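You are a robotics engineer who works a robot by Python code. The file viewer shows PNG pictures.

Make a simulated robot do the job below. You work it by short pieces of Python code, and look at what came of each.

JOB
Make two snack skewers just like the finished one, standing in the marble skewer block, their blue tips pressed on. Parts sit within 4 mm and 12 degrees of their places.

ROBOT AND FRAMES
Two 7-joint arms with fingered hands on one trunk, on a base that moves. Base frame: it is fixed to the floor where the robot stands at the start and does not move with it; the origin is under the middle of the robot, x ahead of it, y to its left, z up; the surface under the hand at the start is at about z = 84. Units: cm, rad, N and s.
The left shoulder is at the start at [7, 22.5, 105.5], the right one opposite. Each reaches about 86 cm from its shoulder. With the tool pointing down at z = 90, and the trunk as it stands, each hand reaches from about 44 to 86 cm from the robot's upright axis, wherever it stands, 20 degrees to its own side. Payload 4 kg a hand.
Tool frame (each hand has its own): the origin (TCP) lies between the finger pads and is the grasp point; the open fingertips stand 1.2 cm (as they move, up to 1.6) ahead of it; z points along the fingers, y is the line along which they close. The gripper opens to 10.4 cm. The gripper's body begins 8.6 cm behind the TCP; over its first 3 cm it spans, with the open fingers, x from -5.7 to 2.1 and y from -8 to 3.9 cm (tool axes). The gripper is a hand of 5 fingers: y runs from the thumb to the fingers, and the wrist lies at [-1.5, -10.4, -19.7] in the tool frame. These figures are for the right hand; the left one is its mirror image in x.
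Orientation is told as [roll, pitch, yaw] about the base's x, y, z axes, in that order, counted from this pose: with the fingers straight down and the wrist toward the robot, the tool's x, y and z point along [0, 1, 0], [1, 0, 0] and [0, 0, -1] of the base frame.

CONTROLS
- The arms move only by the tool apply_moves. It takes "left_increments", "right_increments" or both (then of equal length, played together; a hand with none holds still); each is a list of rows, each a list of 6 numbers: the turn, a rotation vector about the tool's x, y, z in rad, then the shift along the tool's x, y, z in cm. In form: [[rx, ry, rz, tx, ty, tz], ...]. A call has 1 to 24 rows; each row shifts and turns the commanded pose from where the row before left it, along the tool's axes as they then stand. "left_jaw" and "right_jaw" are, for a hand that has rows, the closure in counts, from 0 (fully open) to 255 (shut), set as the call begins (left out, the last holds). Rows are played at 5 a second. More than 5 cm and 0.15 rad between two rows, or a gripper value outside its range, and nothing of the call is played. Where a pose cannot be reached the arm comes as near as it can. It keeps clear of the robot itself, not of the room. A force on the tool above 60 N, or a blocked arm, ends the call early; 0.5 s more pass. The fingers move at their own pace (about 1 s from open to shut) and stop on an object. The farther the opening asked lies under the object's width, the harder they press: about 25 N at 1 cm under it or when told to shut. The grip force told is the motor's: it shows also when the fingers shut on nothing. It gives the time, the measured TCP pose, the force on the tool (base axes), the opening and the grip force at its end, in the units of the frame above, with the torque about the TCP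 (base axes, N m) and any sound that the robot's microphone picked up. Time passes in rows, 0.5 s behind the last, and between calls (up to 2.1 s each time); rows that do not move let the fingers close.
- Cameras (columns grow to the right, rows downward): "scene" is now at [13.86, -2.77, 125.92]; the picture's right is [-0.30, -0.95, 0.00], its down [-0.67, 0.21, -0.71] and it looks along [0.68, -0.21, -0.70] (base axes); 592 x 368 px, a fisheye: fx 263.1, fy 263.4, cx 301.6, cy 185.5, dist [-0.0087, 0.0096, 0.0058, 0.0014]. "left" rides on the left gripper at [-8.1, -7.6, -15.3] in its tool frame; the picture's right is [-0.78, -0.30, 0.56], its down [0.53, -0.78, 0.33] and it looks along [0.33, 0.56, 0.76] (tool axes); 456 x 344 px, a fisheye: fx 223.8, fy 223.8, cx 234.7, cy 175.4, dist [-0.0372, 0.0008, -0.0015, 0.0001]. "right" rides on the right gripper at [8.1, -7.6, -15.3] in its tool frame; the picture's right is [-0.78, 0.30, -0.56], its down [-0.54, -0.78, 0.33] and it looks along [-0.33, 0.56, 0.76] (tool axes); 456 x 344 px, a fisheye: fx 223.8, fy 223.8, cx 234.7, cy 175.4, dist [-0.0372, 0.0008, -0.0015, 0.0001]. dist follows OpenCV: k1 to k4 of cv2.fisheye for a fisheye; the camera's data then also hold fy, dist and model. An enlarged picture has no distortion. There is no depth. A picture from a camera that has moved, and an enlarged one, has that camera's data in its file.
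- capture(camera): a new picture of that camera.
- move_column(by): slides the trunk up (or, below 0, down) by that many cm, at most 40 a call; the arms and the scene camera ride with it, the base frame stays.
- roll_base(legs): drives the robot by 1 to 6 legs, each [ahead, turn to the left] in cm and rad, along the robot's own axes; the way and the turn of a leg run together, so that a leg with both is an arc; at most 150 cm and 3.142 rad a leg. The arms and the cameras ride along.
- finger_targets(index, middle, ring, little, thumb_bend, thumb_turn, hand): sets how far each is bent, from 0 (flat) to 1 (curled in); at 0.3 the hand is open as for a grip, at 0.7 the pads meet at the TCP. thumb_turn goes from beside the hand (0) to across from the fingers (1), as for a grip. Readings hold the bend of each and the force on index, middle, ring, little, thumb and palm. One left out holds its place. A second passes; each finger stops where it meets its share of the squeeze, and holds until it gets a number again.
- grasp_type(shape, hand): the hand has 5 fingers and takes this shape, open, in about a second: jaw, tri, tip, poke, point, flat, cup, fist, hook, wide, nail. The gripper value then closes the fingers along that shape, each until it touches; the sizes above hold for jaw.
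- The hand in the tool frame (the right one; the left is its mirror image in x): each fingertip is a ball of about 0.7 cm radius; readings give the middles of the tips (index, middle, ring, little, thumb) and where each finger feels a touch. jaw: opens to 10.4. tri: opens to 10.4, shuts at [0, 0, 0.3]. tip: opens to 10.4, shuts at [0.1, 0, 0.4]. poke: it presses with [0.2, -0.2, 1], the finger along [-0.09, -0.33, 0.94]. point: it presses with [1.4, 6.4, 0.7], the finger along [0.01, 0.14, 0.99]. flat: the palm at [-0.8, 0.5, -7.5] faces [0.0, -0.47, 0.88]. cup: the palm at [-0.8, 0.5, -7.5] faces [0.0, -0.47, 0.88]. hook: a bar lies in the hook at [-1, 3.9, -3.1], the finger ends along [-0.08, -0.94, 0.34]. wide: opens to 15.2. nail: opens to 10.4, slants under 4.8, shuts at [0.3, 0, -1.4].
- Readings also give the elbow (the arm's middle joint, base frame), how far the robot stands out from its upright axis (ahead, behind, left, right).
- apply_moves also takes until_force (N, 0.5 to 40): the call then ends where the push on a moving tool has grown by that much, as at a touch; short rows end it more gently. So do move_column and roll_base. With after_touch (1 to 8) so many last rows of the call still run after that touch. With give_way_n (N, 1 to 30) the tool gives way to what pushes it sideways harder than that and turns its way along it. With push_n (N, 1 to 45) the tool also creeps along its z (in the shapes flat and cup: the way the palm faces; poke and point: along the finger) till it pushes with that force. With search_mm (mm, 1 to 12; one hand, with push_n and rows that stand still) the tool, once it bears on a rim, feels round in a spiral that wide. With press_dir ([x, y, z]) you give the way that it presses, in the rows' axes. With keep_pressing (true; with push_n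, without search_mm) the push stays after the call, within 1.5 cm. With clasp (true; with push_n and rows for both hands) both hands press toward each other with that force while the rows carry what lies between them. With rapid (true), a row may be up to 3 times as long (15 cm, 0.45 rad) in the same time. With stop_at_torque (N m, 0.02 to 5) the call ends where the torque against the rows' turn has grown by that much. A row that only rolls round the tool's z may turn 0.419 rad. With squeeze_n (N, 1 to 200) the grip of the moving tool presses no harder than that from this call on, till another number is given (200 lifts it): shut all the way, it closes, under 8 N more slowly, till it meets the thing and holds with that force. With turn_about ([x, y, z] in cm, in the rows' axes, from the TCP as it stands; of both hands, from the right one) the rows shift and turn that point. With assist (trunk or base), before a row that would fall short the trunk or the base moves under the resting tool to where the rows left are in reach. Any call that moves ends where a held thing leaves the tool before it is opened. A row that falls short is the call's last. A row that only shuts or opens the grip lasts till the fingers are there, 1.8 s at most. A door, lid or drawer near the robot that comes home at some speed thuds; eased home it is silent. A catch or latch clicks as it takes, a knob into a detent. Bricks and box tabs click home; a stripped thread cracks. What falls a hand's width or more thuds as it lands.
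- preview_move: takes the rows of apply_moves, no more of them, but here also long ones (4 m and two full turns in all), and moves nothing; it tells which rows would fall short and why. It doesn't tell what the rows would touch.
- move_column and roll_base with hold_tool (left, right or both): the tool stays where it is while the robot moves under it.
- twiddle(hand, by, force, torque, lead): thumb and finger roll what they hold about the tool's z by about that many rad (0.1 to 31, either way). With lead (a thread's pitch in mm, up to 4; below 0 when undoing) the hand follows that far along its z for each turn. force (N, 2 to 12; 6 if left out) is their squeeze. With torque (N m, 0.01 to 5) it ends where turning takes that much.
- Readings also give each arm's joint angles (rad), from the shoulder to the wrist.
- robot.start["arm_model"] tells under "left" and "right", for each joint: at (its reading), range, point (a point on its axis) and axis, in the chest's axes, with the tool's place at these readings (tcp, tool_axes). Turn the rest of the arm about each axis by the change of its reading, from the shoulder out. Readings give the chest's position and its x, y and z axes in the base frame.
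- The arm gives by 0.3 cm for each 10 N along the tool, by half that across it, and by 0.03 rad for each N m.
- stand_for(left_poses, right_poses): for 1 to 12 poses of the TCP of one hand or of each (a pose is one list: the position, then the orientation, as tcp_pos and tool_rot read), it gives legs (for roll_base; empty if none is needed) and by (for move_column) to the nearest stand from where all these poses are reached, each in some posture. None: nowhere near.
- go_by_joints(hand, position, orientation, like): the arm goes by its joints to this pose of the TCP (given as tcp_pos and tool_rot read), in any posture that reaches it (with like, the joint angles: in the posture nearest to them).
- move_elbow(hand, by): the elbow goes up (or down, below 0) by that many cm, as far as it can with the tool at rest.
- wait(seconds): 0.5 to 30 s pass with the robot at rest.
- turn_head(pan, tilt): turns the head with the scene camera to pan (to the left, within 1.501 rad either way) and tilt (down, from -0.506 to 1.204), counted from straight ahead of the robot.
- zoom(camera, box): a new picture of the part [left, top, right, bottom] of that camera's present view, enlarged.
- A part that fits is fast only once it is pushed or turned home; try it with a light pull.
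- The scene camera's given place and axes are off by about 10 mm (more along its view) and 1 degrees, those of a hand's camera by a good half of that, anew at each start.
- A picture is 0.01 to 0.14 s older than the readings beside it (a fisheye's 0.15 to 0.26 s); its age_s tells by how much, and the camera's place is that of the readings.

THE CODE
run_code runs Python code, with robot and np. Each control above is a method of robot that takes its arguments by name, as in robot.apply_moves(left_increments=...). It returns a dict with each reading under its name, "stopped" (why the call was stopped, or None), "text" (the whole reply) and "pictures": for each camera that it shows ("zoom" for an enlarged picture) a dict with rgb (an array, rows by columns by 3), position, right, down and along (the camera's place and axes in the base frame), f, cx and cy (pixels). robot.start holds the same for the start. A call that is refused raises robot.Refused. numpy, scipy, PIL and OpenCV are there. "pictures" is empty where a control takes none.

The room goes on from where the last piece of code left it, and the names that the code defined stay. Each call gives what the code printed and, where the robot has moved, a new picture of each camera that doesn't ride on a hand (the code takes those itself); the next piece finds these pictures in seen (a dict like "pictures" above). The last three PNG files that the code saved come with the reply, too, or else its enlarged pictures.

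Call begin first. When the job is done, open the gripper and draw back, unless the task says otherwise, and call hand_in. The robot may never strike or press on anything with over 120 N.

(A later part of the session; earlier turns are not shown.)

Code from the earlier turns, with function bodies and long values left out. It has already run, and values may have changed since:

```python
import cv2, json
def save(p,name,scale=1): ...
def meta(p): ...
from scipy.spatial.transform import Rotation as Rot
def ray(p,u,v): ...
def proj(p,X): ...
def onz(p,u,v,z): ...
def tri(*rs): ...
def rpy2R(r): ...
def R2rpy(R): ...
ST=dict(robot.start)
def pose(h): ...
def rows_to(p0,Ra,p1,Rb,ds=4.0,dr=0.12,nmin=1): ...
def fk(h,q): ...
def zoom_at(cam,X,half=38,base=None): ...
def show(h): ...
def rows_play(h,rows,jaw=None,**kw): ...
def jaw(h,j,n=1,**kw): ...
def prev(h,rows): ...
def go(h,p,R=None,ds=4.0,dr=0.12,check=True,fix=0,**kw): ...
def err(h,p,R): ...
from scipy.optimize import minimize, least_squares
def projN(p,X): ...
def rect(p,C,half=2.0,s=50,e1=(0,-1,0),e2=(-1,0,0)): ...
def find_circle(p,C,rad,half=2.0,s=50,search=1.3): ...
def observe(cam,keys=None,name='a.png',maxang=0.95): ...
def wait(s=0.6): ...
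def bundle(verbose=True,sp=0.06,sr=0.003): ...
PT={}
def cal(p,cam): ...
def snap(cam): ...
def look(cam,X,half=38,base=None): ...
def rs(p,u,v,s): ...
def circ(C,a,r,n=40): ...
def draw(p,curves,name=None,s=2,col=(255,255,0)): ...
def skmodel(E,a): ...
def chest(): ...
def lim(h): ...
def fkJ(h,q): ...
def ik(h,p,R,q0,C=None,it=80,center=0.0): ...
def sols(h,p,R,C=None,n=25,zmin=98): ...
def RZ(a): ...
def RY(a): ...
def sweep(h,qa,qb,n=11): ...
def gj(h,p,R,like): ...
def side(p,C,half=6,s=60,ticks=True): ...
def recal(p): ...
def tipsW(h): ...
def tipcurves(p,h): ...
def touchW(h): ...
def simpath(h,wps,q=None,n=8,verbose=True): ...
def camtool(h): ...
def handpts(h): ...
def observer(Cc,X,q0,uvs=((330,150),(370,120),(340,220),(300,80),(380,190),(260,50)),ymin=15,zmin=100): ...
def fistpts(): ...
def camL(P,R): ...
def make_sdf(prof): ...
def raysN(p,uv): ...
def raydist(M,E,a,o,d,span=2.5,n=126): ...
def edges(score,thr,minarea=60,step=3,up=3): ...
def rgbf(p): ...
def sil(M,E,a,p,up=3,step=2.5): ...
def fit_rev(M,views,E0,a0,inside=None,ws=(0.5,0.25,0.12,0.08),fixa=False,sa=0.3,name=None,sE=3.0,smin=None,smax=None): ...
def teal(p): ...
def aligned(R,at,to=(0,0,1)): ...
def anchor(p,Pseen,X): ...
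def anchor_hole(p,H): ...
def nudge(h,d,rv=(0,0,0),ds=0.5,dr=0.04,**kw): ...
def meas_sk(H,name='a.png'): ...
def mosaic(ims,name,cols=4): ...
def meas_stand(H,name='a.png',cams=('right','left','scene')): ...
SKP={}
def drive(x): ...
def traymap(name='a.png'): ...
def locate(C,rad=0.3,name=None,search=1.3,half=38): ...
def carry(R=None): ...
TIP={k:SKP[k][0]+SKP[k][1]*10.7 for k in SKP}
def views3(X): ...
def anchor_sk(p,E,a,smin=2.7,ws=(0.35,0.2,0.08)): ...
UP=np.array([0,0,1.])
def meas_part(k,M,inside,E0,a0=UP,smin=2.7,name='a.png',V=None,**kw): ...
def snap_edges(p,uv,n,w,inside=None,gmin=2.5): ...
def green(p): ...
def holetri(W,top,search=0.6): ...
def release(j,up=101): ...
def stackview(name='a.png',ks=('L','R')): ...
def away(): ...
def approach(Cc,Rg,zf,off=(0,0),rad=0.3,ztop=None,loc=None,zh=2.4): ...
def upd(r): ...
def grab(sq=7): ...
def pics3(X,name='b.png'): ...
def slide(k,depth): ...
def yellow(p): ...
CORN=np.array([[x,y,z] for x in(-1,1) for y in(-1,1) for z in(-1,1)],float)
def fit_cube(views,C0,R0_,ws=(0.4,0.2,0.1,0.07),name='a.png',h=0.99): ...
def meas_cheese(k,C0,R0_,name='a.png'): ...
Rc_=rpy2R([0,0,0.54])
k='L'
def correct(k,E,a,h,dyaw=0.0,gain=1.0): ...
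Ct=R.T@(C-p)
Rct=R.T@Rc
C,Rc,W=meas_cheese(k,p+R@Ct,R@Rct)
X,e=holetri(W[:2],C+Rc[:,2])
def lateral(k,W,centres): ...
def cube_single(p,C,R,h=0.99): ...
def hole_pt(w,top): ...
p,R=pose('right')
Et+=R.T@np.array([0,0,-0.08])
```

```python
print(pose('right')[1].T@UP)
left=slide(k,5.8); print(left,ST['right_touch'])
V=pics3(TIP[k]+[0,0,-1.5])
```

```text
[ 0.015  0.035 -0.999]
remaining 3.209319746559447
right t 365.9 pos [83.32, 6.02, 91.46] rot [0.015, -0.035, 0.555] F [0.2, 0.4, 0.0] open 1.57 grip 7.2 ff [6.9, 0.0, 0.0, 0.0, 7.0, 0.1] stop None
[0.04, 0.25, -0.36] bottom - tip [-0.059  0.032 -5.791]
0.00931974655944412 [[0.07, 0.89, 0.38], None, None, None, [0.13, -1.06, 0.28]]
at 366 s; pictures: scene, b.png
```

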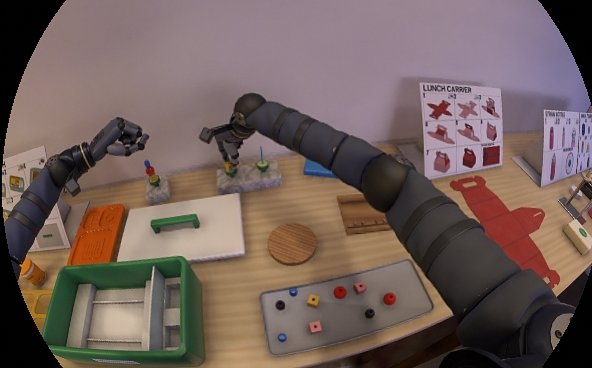

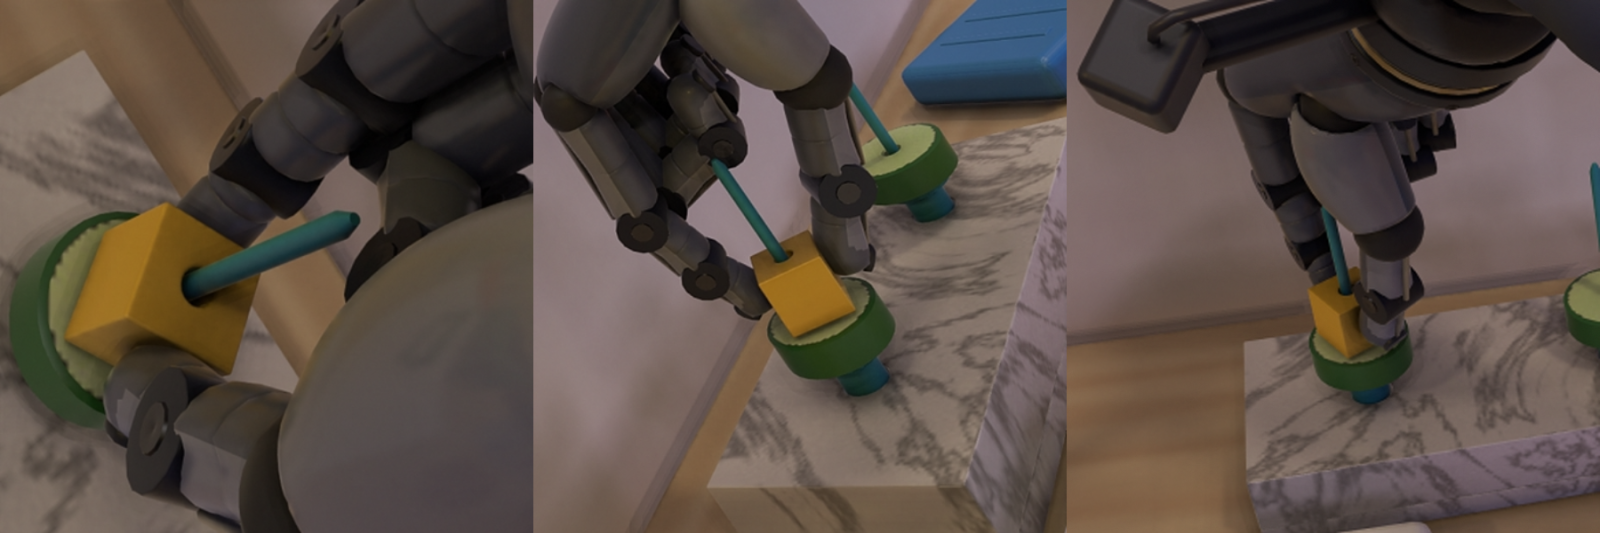

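```python
release(172); away(); stackview()
drive(-4)
Cc=PT['chL'].copy(); Cc[2]=86.42; Rg=rpy2R([0,0,1.035])
go('right',[46,-9,97],Rg,ds=3); go('right',[Cc[0],Cc[1],91],Rg,ds=1.5); wait(1.0); show('right'); print(ST['right_joint angles'],ST['right_elbow'])
o=locate(Cc,name='b.png')
```

```text
right t 367.6 pos [83.32, 6.02, 91.47] rot [0.015, -0.035, 0.555] F [0.5, -0.6, 0.2] open 3.57 grip 0.2 ff [0.0, 0.0, 0.0, 0.0, 0.0, 0.0] stop None
drive None [-3.75, 0.57, -0.004] [-3.77, 0.05, 113.6]
right t 380.8 pos [44.11, -7.99, 91.08] rot [-0.001, 0.001, 1.032] F [0.5, 0.1, -0.3] open 3.57 grip 0.0 ff [0.0, 0.0, 0.0, 0.0, 0.1, 0.1] stop None
[1.178, 0.789, -1.178, 2.019, 1.288, -1.141, 0.126] [25.85, -44.64, 104.75]
[(array([43.993, -7.999, 86.42 ]), 1.0, 0.3), (array([44.099, -8.06 , 86.42 ]), 0.99, 0.3)]
at 381 s; pictures: scene, a.png, b.png
```

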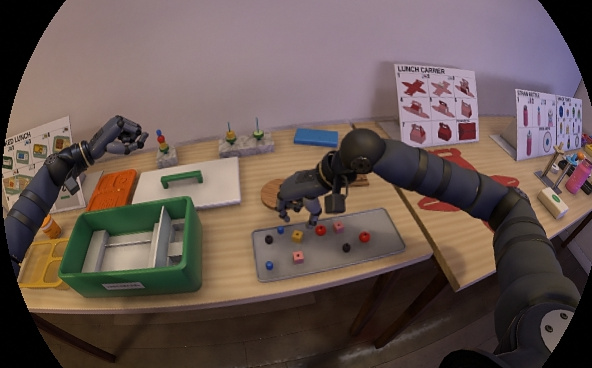

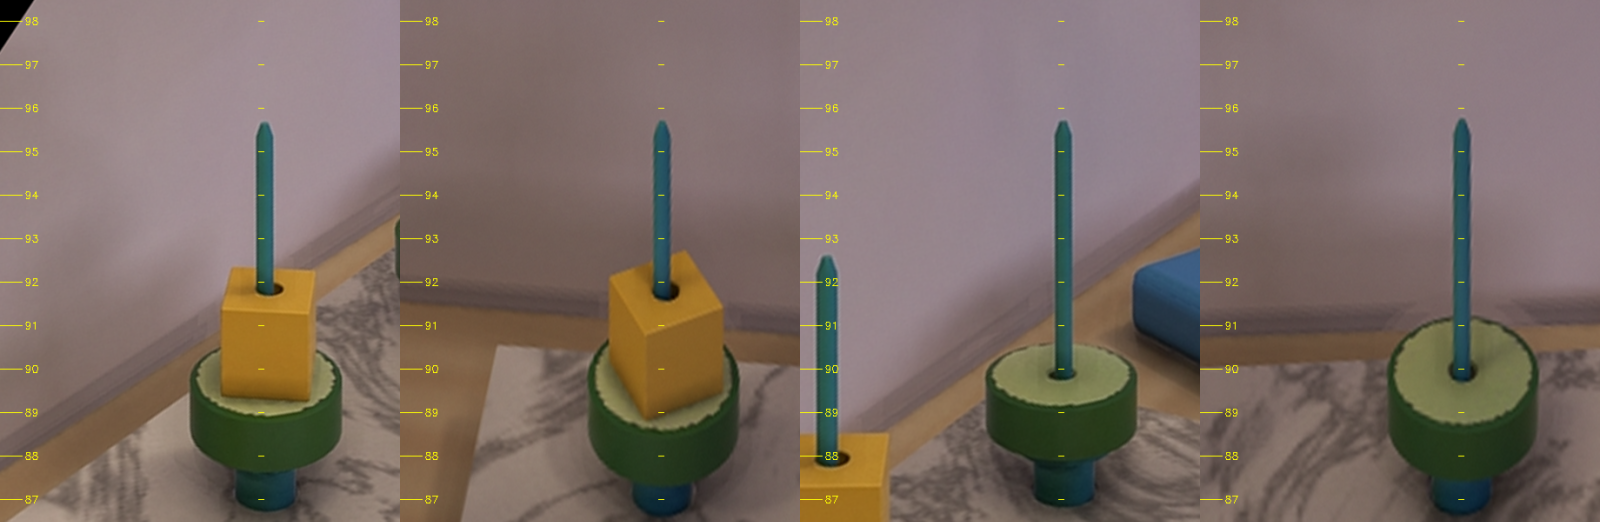

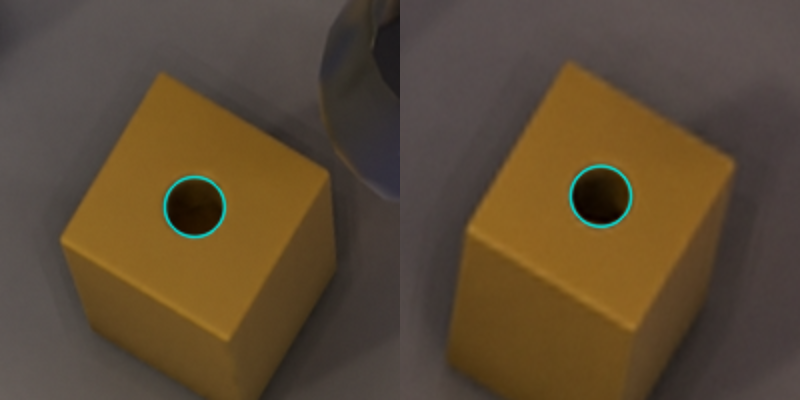

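```python
jaw('right',184); print(ST['right_opening'],ST['right_fingertips'])
Cc=np.array([44.05,-8.03,86.42]); C2=approach(Cc,Rg,86.02,off=(0.42,-0.05),zh=2.6)
B=look('scene',Cc+[1,1,1],half=28); save(B,'b.png',1.5)
```

```text
3.05 [[0.0, 2.24, 0.44], [-0.74, -0.46, -4.74], [-2.47, -0.67, -5.56], [-3.59, -0.91, -6.2], [-0.01, -2.31, 0.28]]
seen [44.072 -7.988 86.42 ] shift [0.022 0.042 0.   ]
right t 389.0 pos [44.52, -8.08, 85.91] rot [-0.001, 0.001, 1.032] F [0.1, -0.4, -0.2] open 3.16 grip 0.1 ff [0.0, 0.0, 0.1, 0.0, 0.0, 0.0] stop None
[-0.08, -0.34, -0.17] None
at 389 s; pictures: scene, a.png, b.png
```

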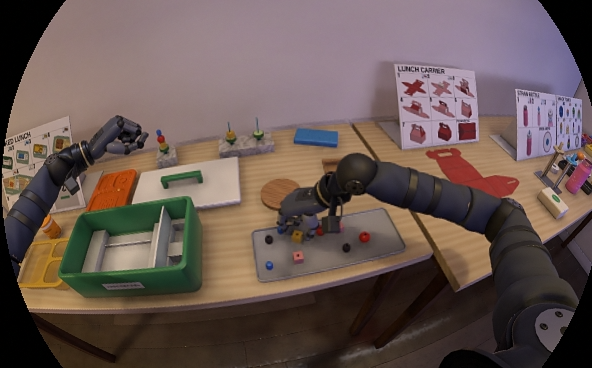

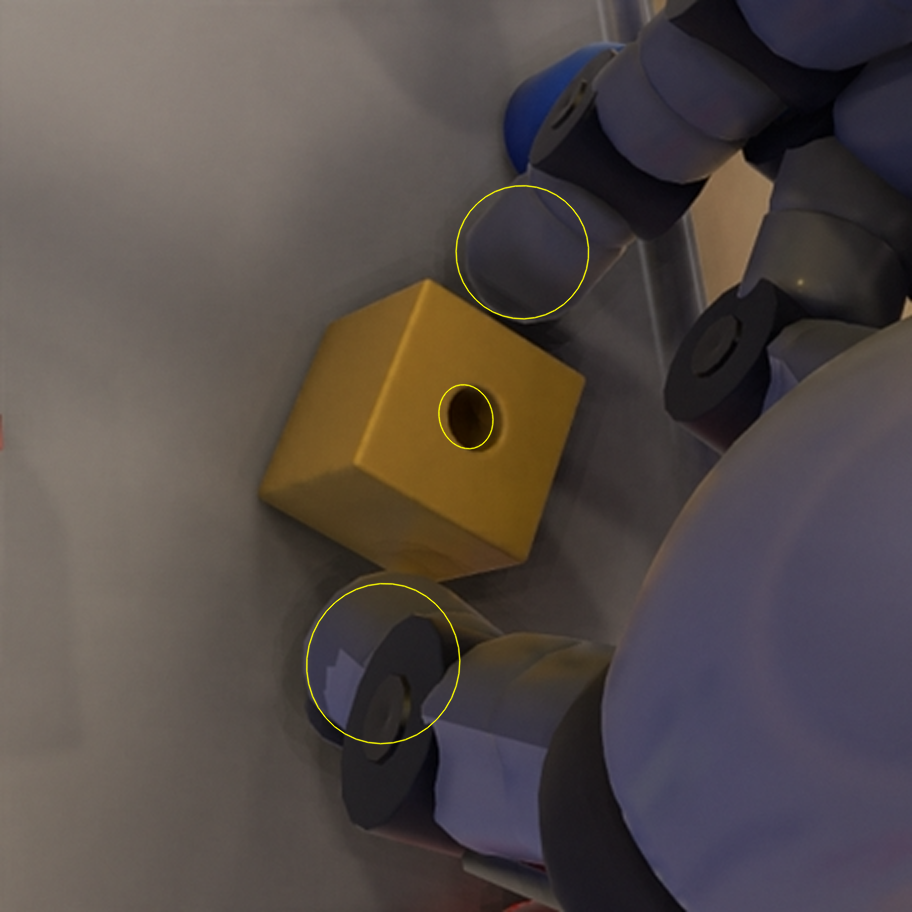

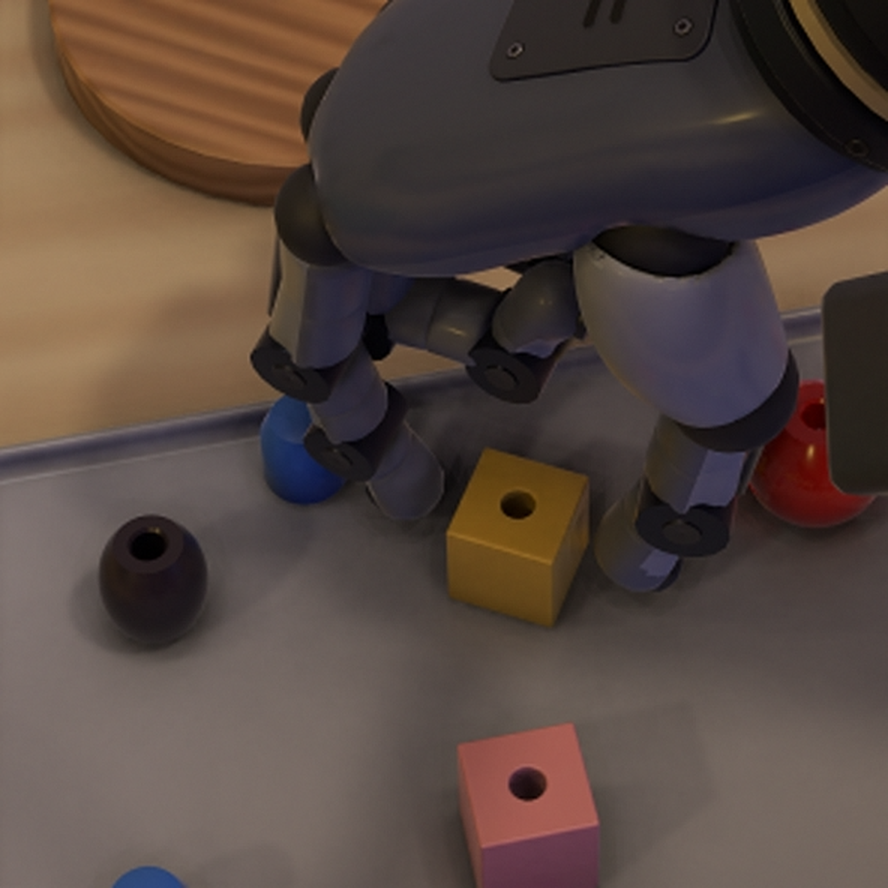

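```python
grab(7); carry(Rc_)
k='R'; Ct=np.array([0.35,-0.2,0.5])
go('right',TIP[k]+[-4,-2,6],Rc_,ds=3); go('right',TIP[k]+[0,0,2.1]-Rc_@Ct,Rc_,ds=1.5); wait(1.2); show('right')
p,R=pose('right'); C,Rc,W=meas_cheese(k,p+R@Ct,RZ(0.54)); print('in hand',R.T@(C-p))
off=lateral(k,W,[cube_single(w,C,Rc) for w in W])
def sides(k,W,z=96.2,name='b.png'): mosaic([side(w,np.array([TIP[k][0],TIP[k][1],z]),half=2.5,s=100) for w in W],name,3)
sides(k,W,96.6)
```

```text
right t 391.9 pos [44.52, -8.08, 85.91] rot [-0.001, 0.001, 1.032] F [0.2, 0.7, 0.5] open 1.84 grip 6.9 ff [5.7, 0.1, 0.0, 0.0, 5.7, 0.0] stop None
[[0.01, 1.08, 0.4], None, None, None, [0.03, -0.88, 0.29]]
right t 393.9 pos [44.62, -8.0, 88.48] rot [-0.001, 0.001, 1.032] F [-0.5, 0.1, 0.5] open 1.84 grip 7.4 ff [5.6, 0.0, 0.0, 0.0, 5.7, 0.0] stop None
[[-0.02, 1.62, 0.43], [-0.77, -0.27, -5.88], [-2.58, -0.58, -6.56], [-3.65, -0.52, -7.07], [0.03, -1.4, 0.21]] [[0.0, 1.06, 0.39], None, None, None, [0.02, -0.98, 0.29]]
drive None [11.68, -0.11, 0.002] [11.93, 0.01, 113.15]
right t 398.5 pos [73.97, -9.84, 102.93] rot [0.001, -0.002, 0.551] F [-0.5, 0.2, -0.3] open 1.75 grip 6.9 ff [5.3, 0.1, 0.0, 0.1, 5.3, 0.1] stop None
right t 402.1 pos [83.85, -3.13, 98.31] rot [-0.004, -0.002, 0.535] F [-0.1, -0.2, 0.1] open 1.83 grip 7.0 ff [5.4, 0.0, 0.0, 0.0, 5.4, 0.0] stop None
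  anchor right [-0.03  -0.067] 57
  anchor left [0.015 0.091] 90
  anchor scene [0.036 0.015] 116
  cube fit 250 254 -0.00831392125230521
bottom - tip [0.163 0.064 1.164] axis [-0.002  0.026  1.   ] yaw 31.47153983931917
in hand [ 0.44  -0.044  0.403]
  lateral [-0.136 -0.183 -0.083] -> [0.165 0.082] res [ 0.011 -0.001 -0.003]
at 402 s; pictures: scene, a.png, b.png
```

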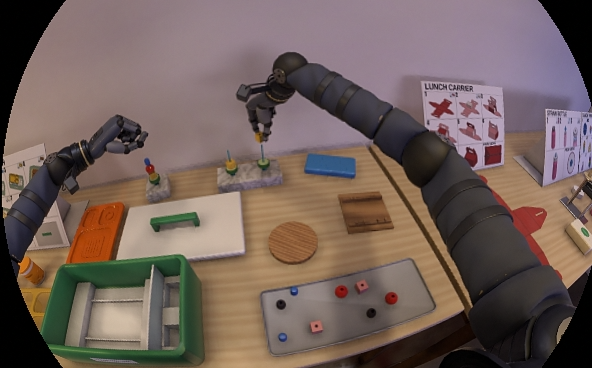

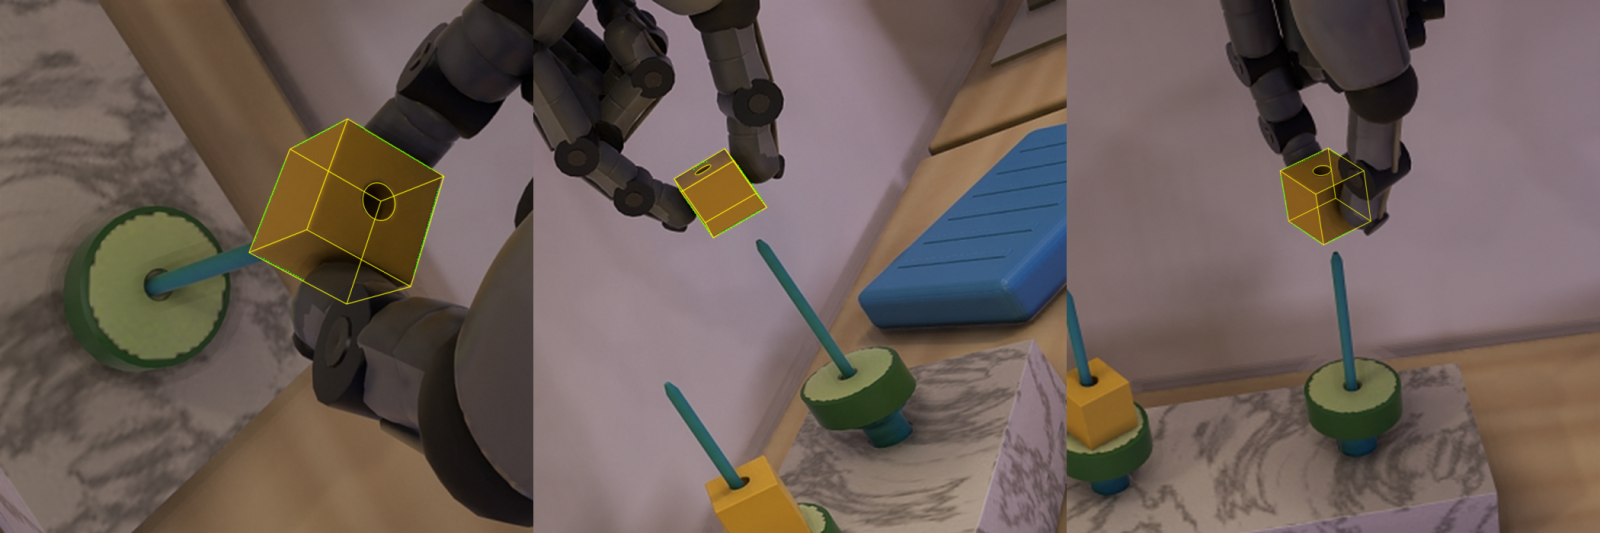

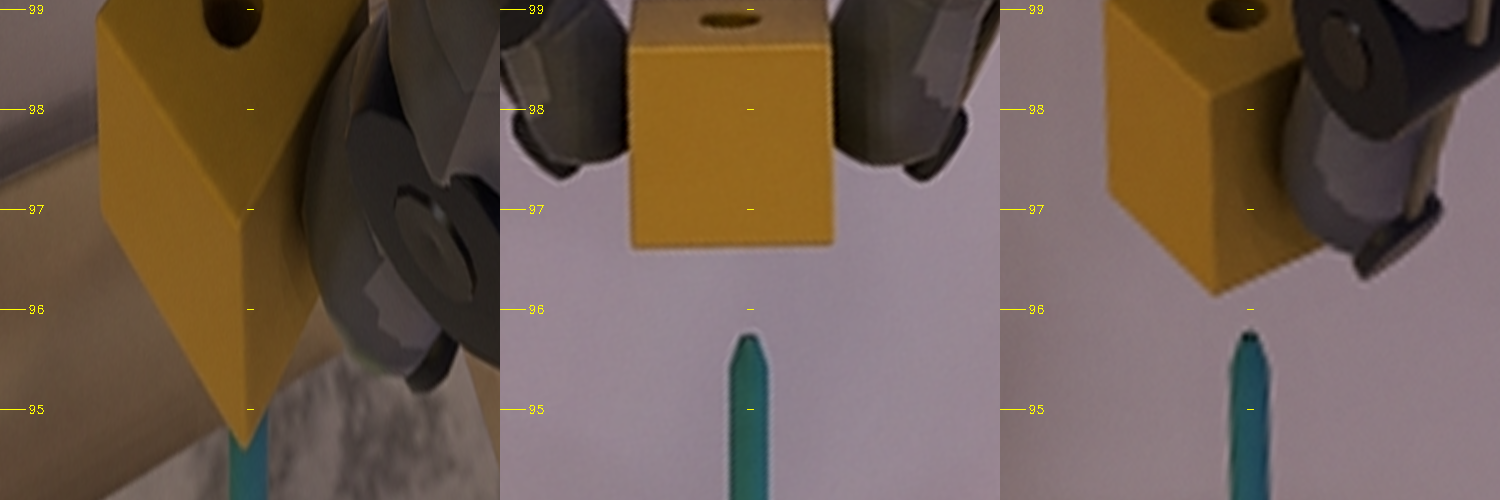

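```python
Ct=R.T@(C-p); Rct=R.T@Rc; Et=R.T@(C-Rc[:,2]-p)
nudge('right',[-0.16,-0.07,-0.6],ds=0.3); wait(1.0)
p,R=pose('right'); C,Rc,W=meas_cheese(k,p+R@Ct,R@Rct); off=lateral(k,W,[cube_single(w,C,Rc) for w in W])
assert np.linalg.norm(off)<0.2
nudge('right',np.r_[-off*0.9,0]); r=nudge('right',[0,0,-3.0],ds=0.15,until_force=2.0); wait(0.8); show('right'); print(ST['right_mean force'],ST['right_touch'])
V=pics3(TIP[k])
```

```text
anchor right [ 0.01  -0.135] 40
  anchor left [0.012 0.105] 91
  anchor scene [0.022 0.101] 113
  cube fit 131 207 0.0006145422762800738
bottom - tip [-0.125  0.066  0.723] axis [-0.097  0.048  0.994] yaw 29.70687955508722
  lateral [-0.061 -0.031 -0.054] -> [0.003 0.056] res [ 0.007 -0.001 -0.002]
right t 409.6 pos [83.71, -3.18, 94.66] rot [-0.002, -0.002, 0.536] F [0.2, -0.5, 0.0] open 1.83 grip 6.9 ff [5.5, 0.1, 0.0, 0.0, 5.5, 0.0] stop None
[0.38, 0.06, -0.25] [[-0.02, 1.11, 0.3], None, None, None, [-0.04, -0.88, 0.28]]
at 410 s; pictures: scene, a.png, b.png
```

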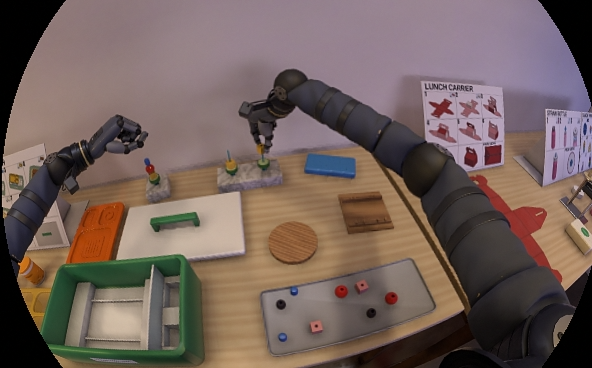

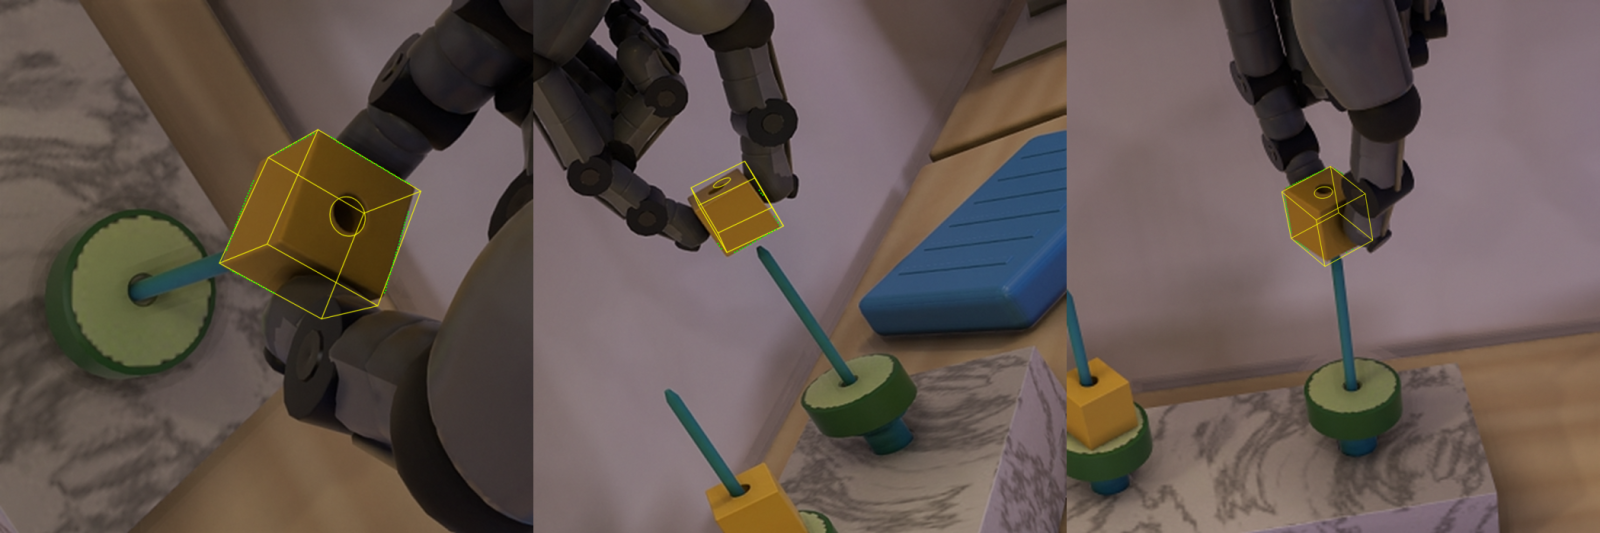

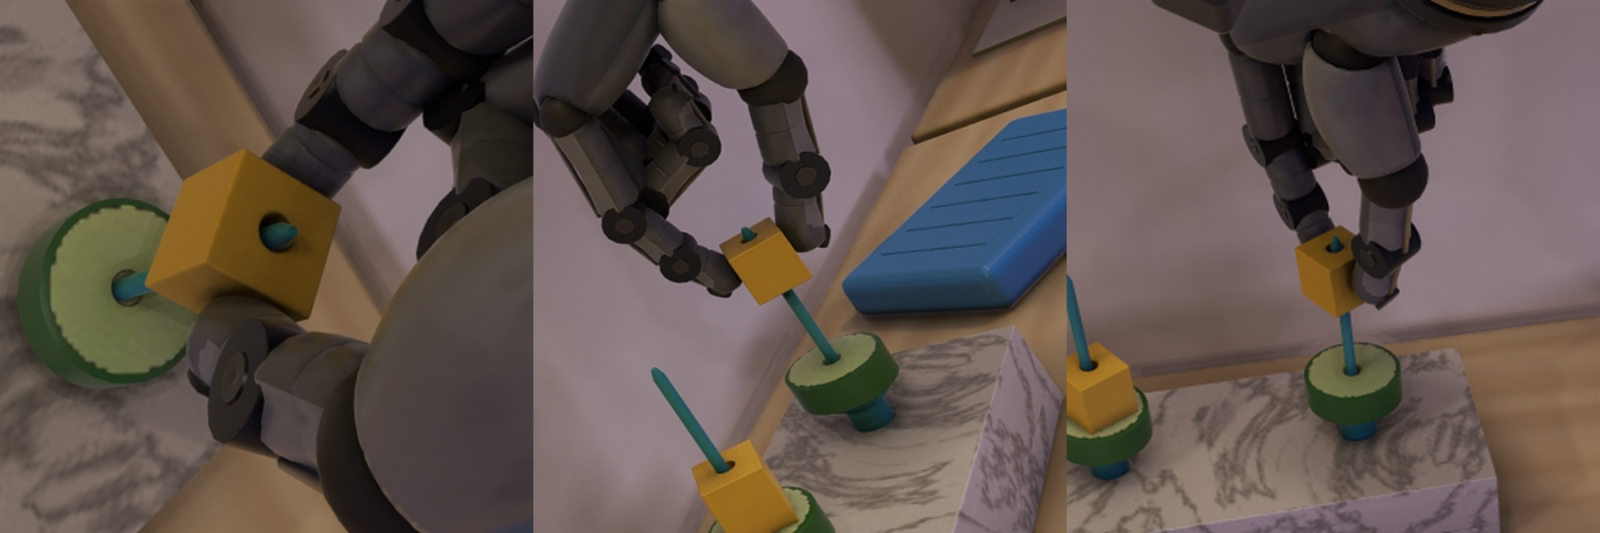

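```python
left=slide(k,5.8); assert left<0.4
release(172); away(); stackview()
drive(-4)
upd(robot.grasp_type(shape='tri',hand='right')); jaw('right',163); print(ST['right_opening'],ST['right_fingertips'])
Cc=np.array([40.45,-23.3,86.75]); Rg=rpy2R([0,0,0.3])
go('right',[44,-21,97],Rg,ds=3); go('right',[Cc[0],Cc[1],91],Rg,ds=1.5); wait(1.0); show('right'); print(ST['right_joint angles'],ST['right_elbow'])
def red(p):
    r,g,b=rgbf(p).transpose(2,0,1); return (r-g)/(r+g+8)-0.27
th_=np.linspace(-1,1,13)*np.arcsin(1.17/1.36)
TOM=make_sdf([(0,0)]+[(1.3*np.cos(t),1.17+1.36*np.sin(t)) for t in th_]+[(0,2.34)])
V=[look('right',Cc,half=38),look('scene',Cc+[0,0,-1],half=18)]
E,a,q=fit_rev(TOM,V,[Cc[0],Cc[1],84.45],UP,red,fixa=True,name='b.png'); print(E,a,q)
o=locate(E+[0,0,2.34])
```

```text
remaining 3.315322112210242
right t 413.9 pos [83.59, -3.11, 91.4] rot [-0.003, -0.002, 0.533] F [0.4, 0.4, -0.8] open 1.83 grip 7.4 ff [5.5, 0.0, 0.1, 0.1, 5.4, 0.1] stop None
[-0.06, 0.16, -0.4] bottom - tip [-0.097  0.086 -5.745]
right t 415.6 pos [83.59, -3.11, 91.41] rot [-0.003, -0.002, 0.533] F [-0.2, -0.6, 1.0] open 3.5 grip 0.1 ff [0.0, 0.1, 0.0, 0.0, 0.1, 0.1] stop None
drive None [-4.28, -0.01, 0.003] [-4.14, -0.04, 113.35]
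3.79 [[0.86, 2.48, 0.43], [-0.9, 2.52, 0.22], [-2.48, -0.63, -5.62], [-3.63, -0.74, -6.21], [0.01, -2.59, 0.27]]
right t 432.2 pos [40.51, -23.29, 91.02] rot [0.002, 0.006, 0.295] F [0.0, 0.7, 0.4] open 3.89 grip 0.0 ff [0.1, 0.0, 0.0, 0.0, 0.1, 0.0] stop None
[1.089, 1.265, -1.15, 2.34, 0.99, -1.175, 0.82] [13.79, -53.47, 109.0]
[ 40.193 -23.004  84.858] [0. 0. 1.] [(157, 179, 0.006), (110, 123, -0.002)]
[(array([ 40.161, -22.987,  87.198]), 0.95, 0.29), (array([ 40.144, -22.948,  87.198]), 0.98, 0.29)]
at 432 s; pictures: scene, a.png, b.png
```

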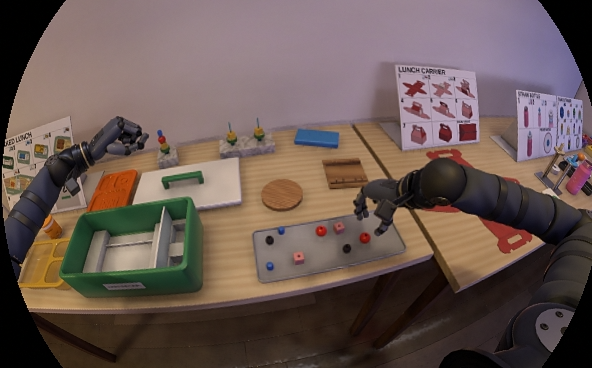

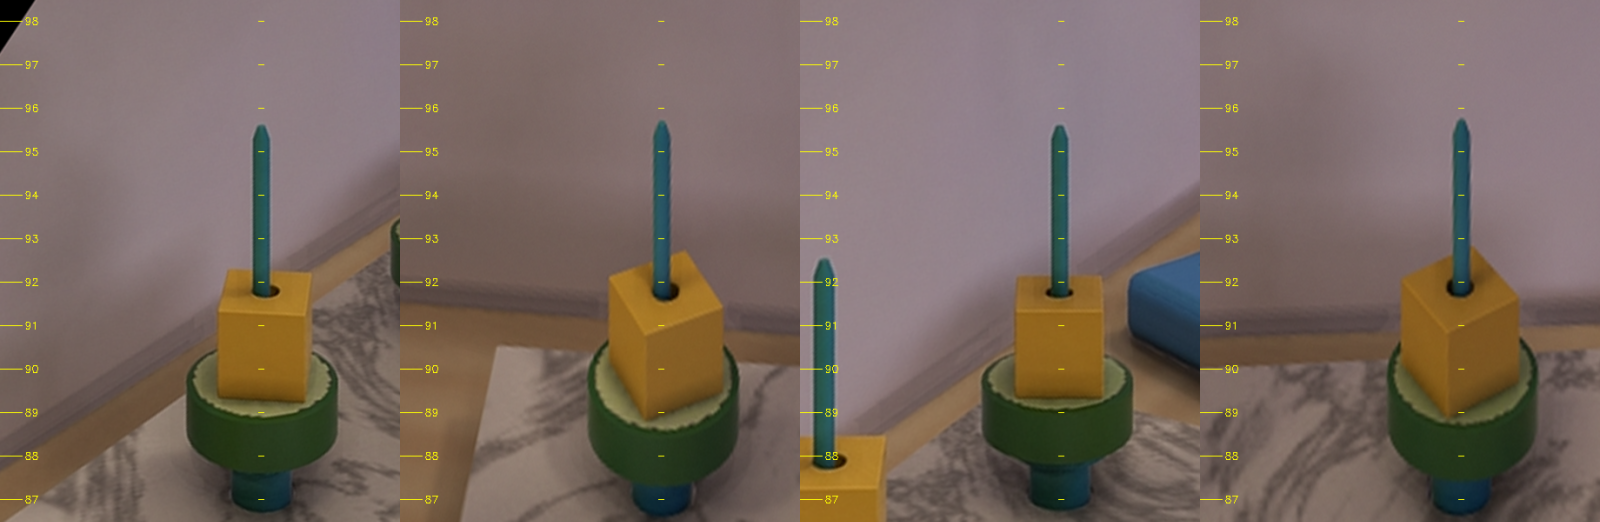

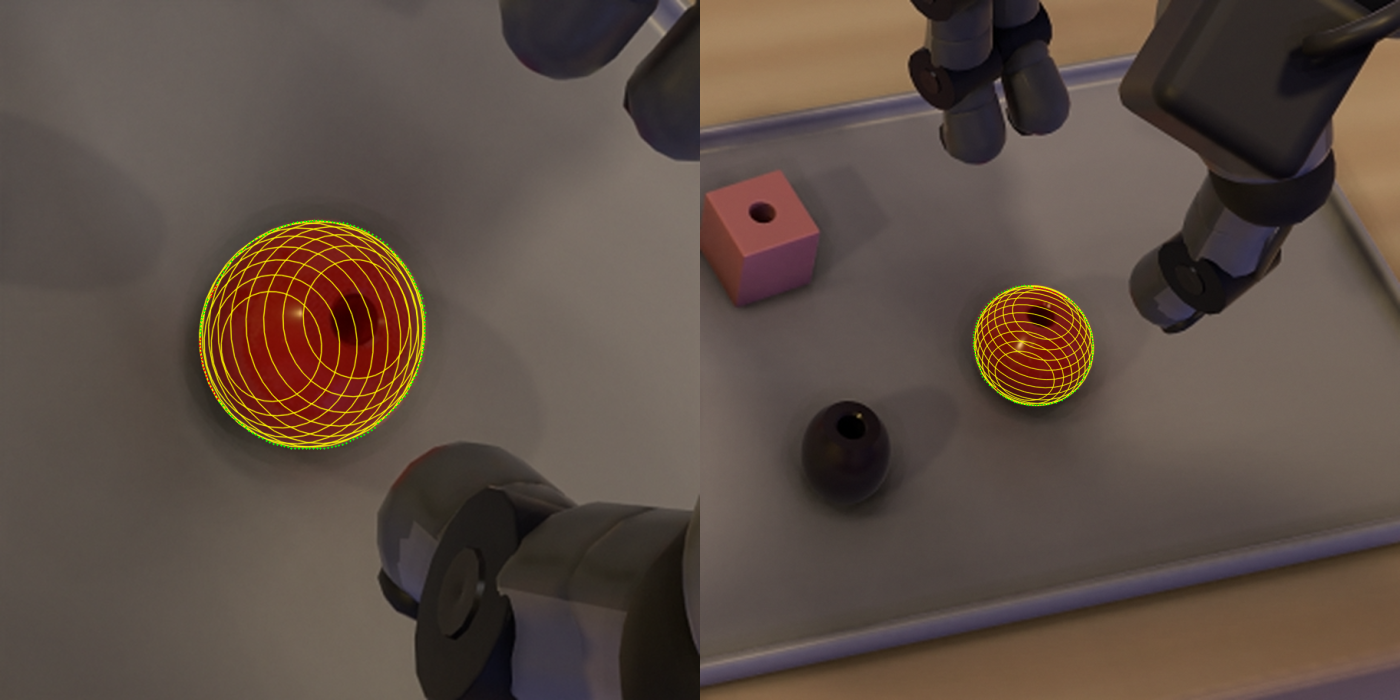

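```python
o=locate(np.array([40.4,-23.2,86.82])); Cc=(o[0][0]+o[1][0])/2
C2=approach(Cc,Rg,85.85,off=(0,-0.12),zh=2.8)
B=look('scene',Cc,half=25); save(B,'b.png',1.5)
```

```text
[(array([ 40.329, -23.08 ,  86.82 ]), 0.96, 0.3), (array([ 40.388, -23.117,  86.82 ]), 0.98, 0.3)]
seen [ 40.432 -23.073  86.82 ] shift [0.073 0.026 0.   ]
right t 439.1 pos [40.6, -22.99, 85.73] rot [0.001, 0.005, 0.306] F [0.8, -0.3, -0.5] open 3.89 grip 0.0 ff [0.1, 0.0, 0.0, 0.1, 0.1, 0.0] stop None
[0.15, -0.06, 0.16] None
at 439 s; pictures: scene, a.png, b.png
```

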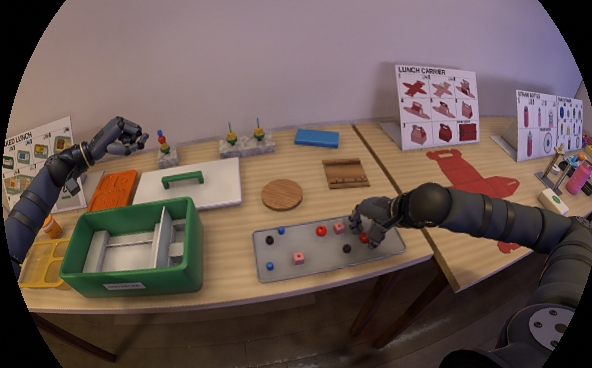

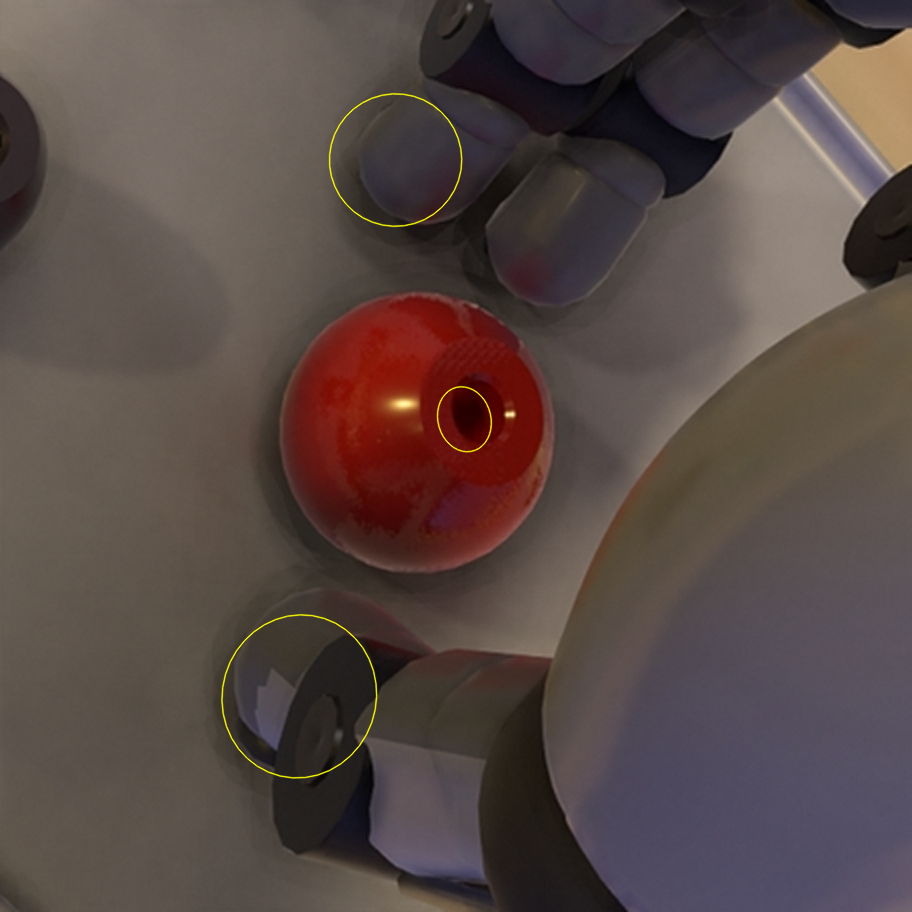

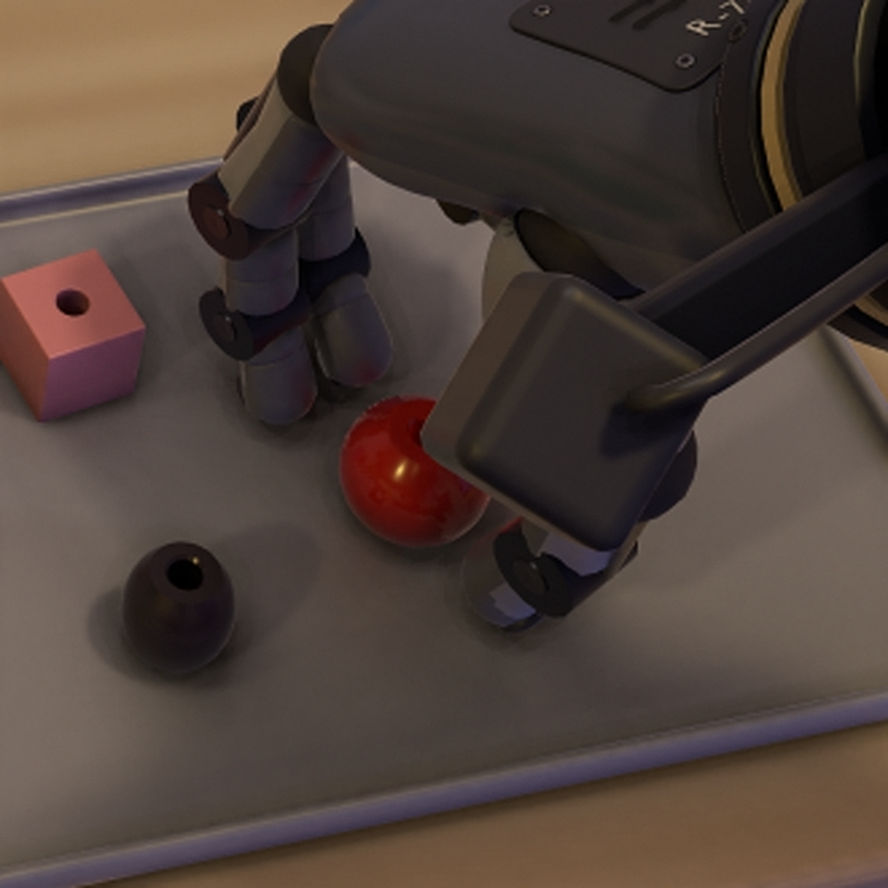

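```python
grab(6)
p,R=pose('right'); B=look('right',p,half=45); save(B,'b.png',2)
```

```text
right t 441.7 pos [40.6, -22.99, 85.74] rot [0.001, 0.005, 0.306] F [0.1, -0.1, 0.7] open 2.03 grip 5.9 ff [2.6, 3.2, 0.0, 0.1, 5.4, 0.1] stop None
[[0.56, 1.17, 0.31], [-0.66, 1.2, 0.34], None, None, [0.11, -1.29, 0.32]]
right t 443.6 pos [40.71, -22.92, 88.36] rot [0.001, 0.005, 0.306] F [0.3, 0.7, 0.3] open 2.02 grip 5.7 ff [2.6, 3.2, 0.0, 0.0, 5.3, 0.0] stop None
[[0.99, 1.62, 0.44], [-0.74, 1.6, 0.39], [-2.55, -0.49, -6.49], [-3.7, -0.59, -7.01], [0.02, -1.88, 0.25]] [[0.51, 1.22, 0.37], [-0.62, 1.18, 0.32], None, None, [0.1, -1.24, 0.34]]
at 444 s; pictures: scene, b.png
```

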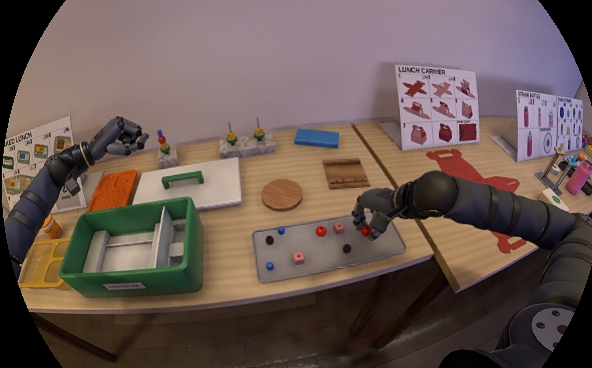

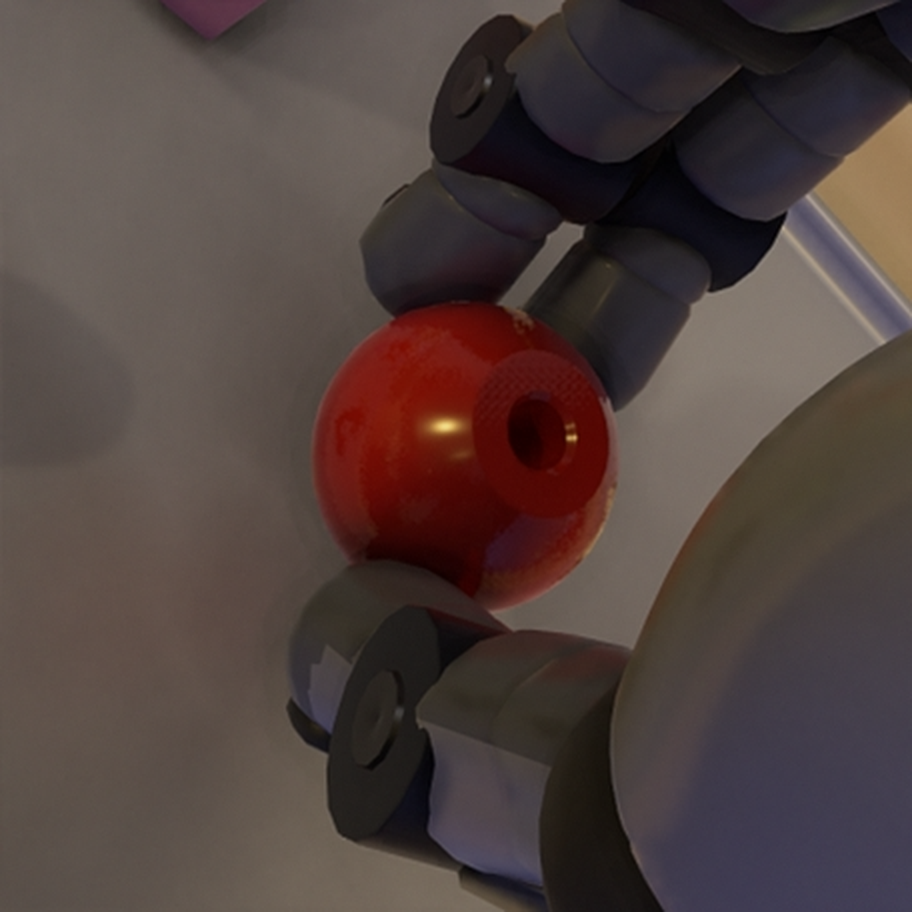

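```python
def rev_single(M,p,E,a,inside,hc):
    C=E+a*hc; n_=C-p['position']; n_/=np.linalg.norm(n_); e1=np.cross(n_,UP); e1/=np.linalg.norm(e1); e2=np.cross(n_,e1); x=np.zeros(2)
    for w in(0.25,0.12,0.07):
        sc=p['f']/((C-p['position'])@p['along']); uv,nn=sil(M,E+x[0]*e1+x[1]*e2,a,p); uv=snap_edges(p,uv,nn,max(2.5,w*sc),inside); d=raysN(p,uv)
        res=lambda x:np.r_[raydist(M,E+x[0]*e1+x[1]*e2,a,p['position'],d),x*0.05]
        x=least_squares(res,x,loss='cauchy',f_scale=0.03,jac=lambda x:np.stack([(res(x+dx)-res(x-dx))/(2*dx.sum()) for dx in np.eye(2)*4e-3],1),max_nfev=15).x
    return C+x[0]*e1+x[1]*e2
def anchored(k,smin,dz=0.7):
    W=[]
    for v in views3(TIP[k]+[0,0,dz]):
        q,x,n=anchor_sk(v,*SKP[k],smin=smin); W.append(q); print('  anchor',v['cam'],x,n)
    return W
def meas_tom(k,E0):
    W=anchored(k,7.6); E,a,q=fit_rev(TOM,W,E0,UP,red,fixa=True,name='a.png'); print('bottom - tip',E-TIP[k],q)
    cs=[rev_single(TOM,w,E,UP,red,1.17) for w in W]; off=lateral(k,W,cs)
    # tilt: hole centre against the outline's centre, in the hand camera and the scene camera
    for w,c in zip(W,cs):
        P,rr,s_,im=find_circle(w,c+[0,0,1.19],0.3,search=0.5); print('  hole vs centre',w['cam'],(P-c)[:2],round(rr,2),round(s_,2))
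    sides(k,W,97.0); return E,off,W,cs
carry(Rc_); k='L'; Ct=np.array([0,-0.05,0.25])
go('right',TIP[k]+[-5,-2,6],Rc_,ds=3); go('right',TIP[k]+[0,0,2.2]-Rc_@Ct,Rc_,ds=1.5); wait(1.2); show('right')
p,R=pose('right'); E,off,W,cs=meas_tom(k,p+R@Ct-[0,0,1.17])
```

```text
drive None [11.86, 0.25, -0.003] [11.89, -0.04, 113.77]
right t 448.9 pos [73.99, -10.13, 103.12] rot [-0.005, -0.006, 0.539] F [-0.4, -1.1, 0.0] open 2.14 grip 6.0 ff [2.4, 3.2, 0.0, 0.0, 5.2, 0.0] stop None
right t 453.1 pos [83.18, 6.37, 98.16] rot [0.0, -0.005, 0.54] F [-0.8, -0.2, -0.3] open 2.14 grip 6.5 ff [2.5, 3.0, 0.1, 0.0, 5.1, 0.1] stop None
  anchor right [ 0.082 -0.027] 58
  anchor left [0.033 0.064] 65
  anchor scene [0.031 0.002] 73
bottom - tip [ 0.128 -0.013  1.18 ] [(115, 151, 0.018), (77, 91, -0.006), (57, 59, 0.007)]
  lateral [-0.034 -0.067  0.013] -> [0.087 0.001] res [ 0.008 -0.001 -0.002]
  hole vs centre right [-0.076 -0.007] 0.3 0.98
  hole vs centre left [-0.196  0.224] 0.24 0.89
  hole vs centre scene [-0.176 -0.009] 0.26 0.97
at 453 s; pictures: scene, a.png, b.png
```

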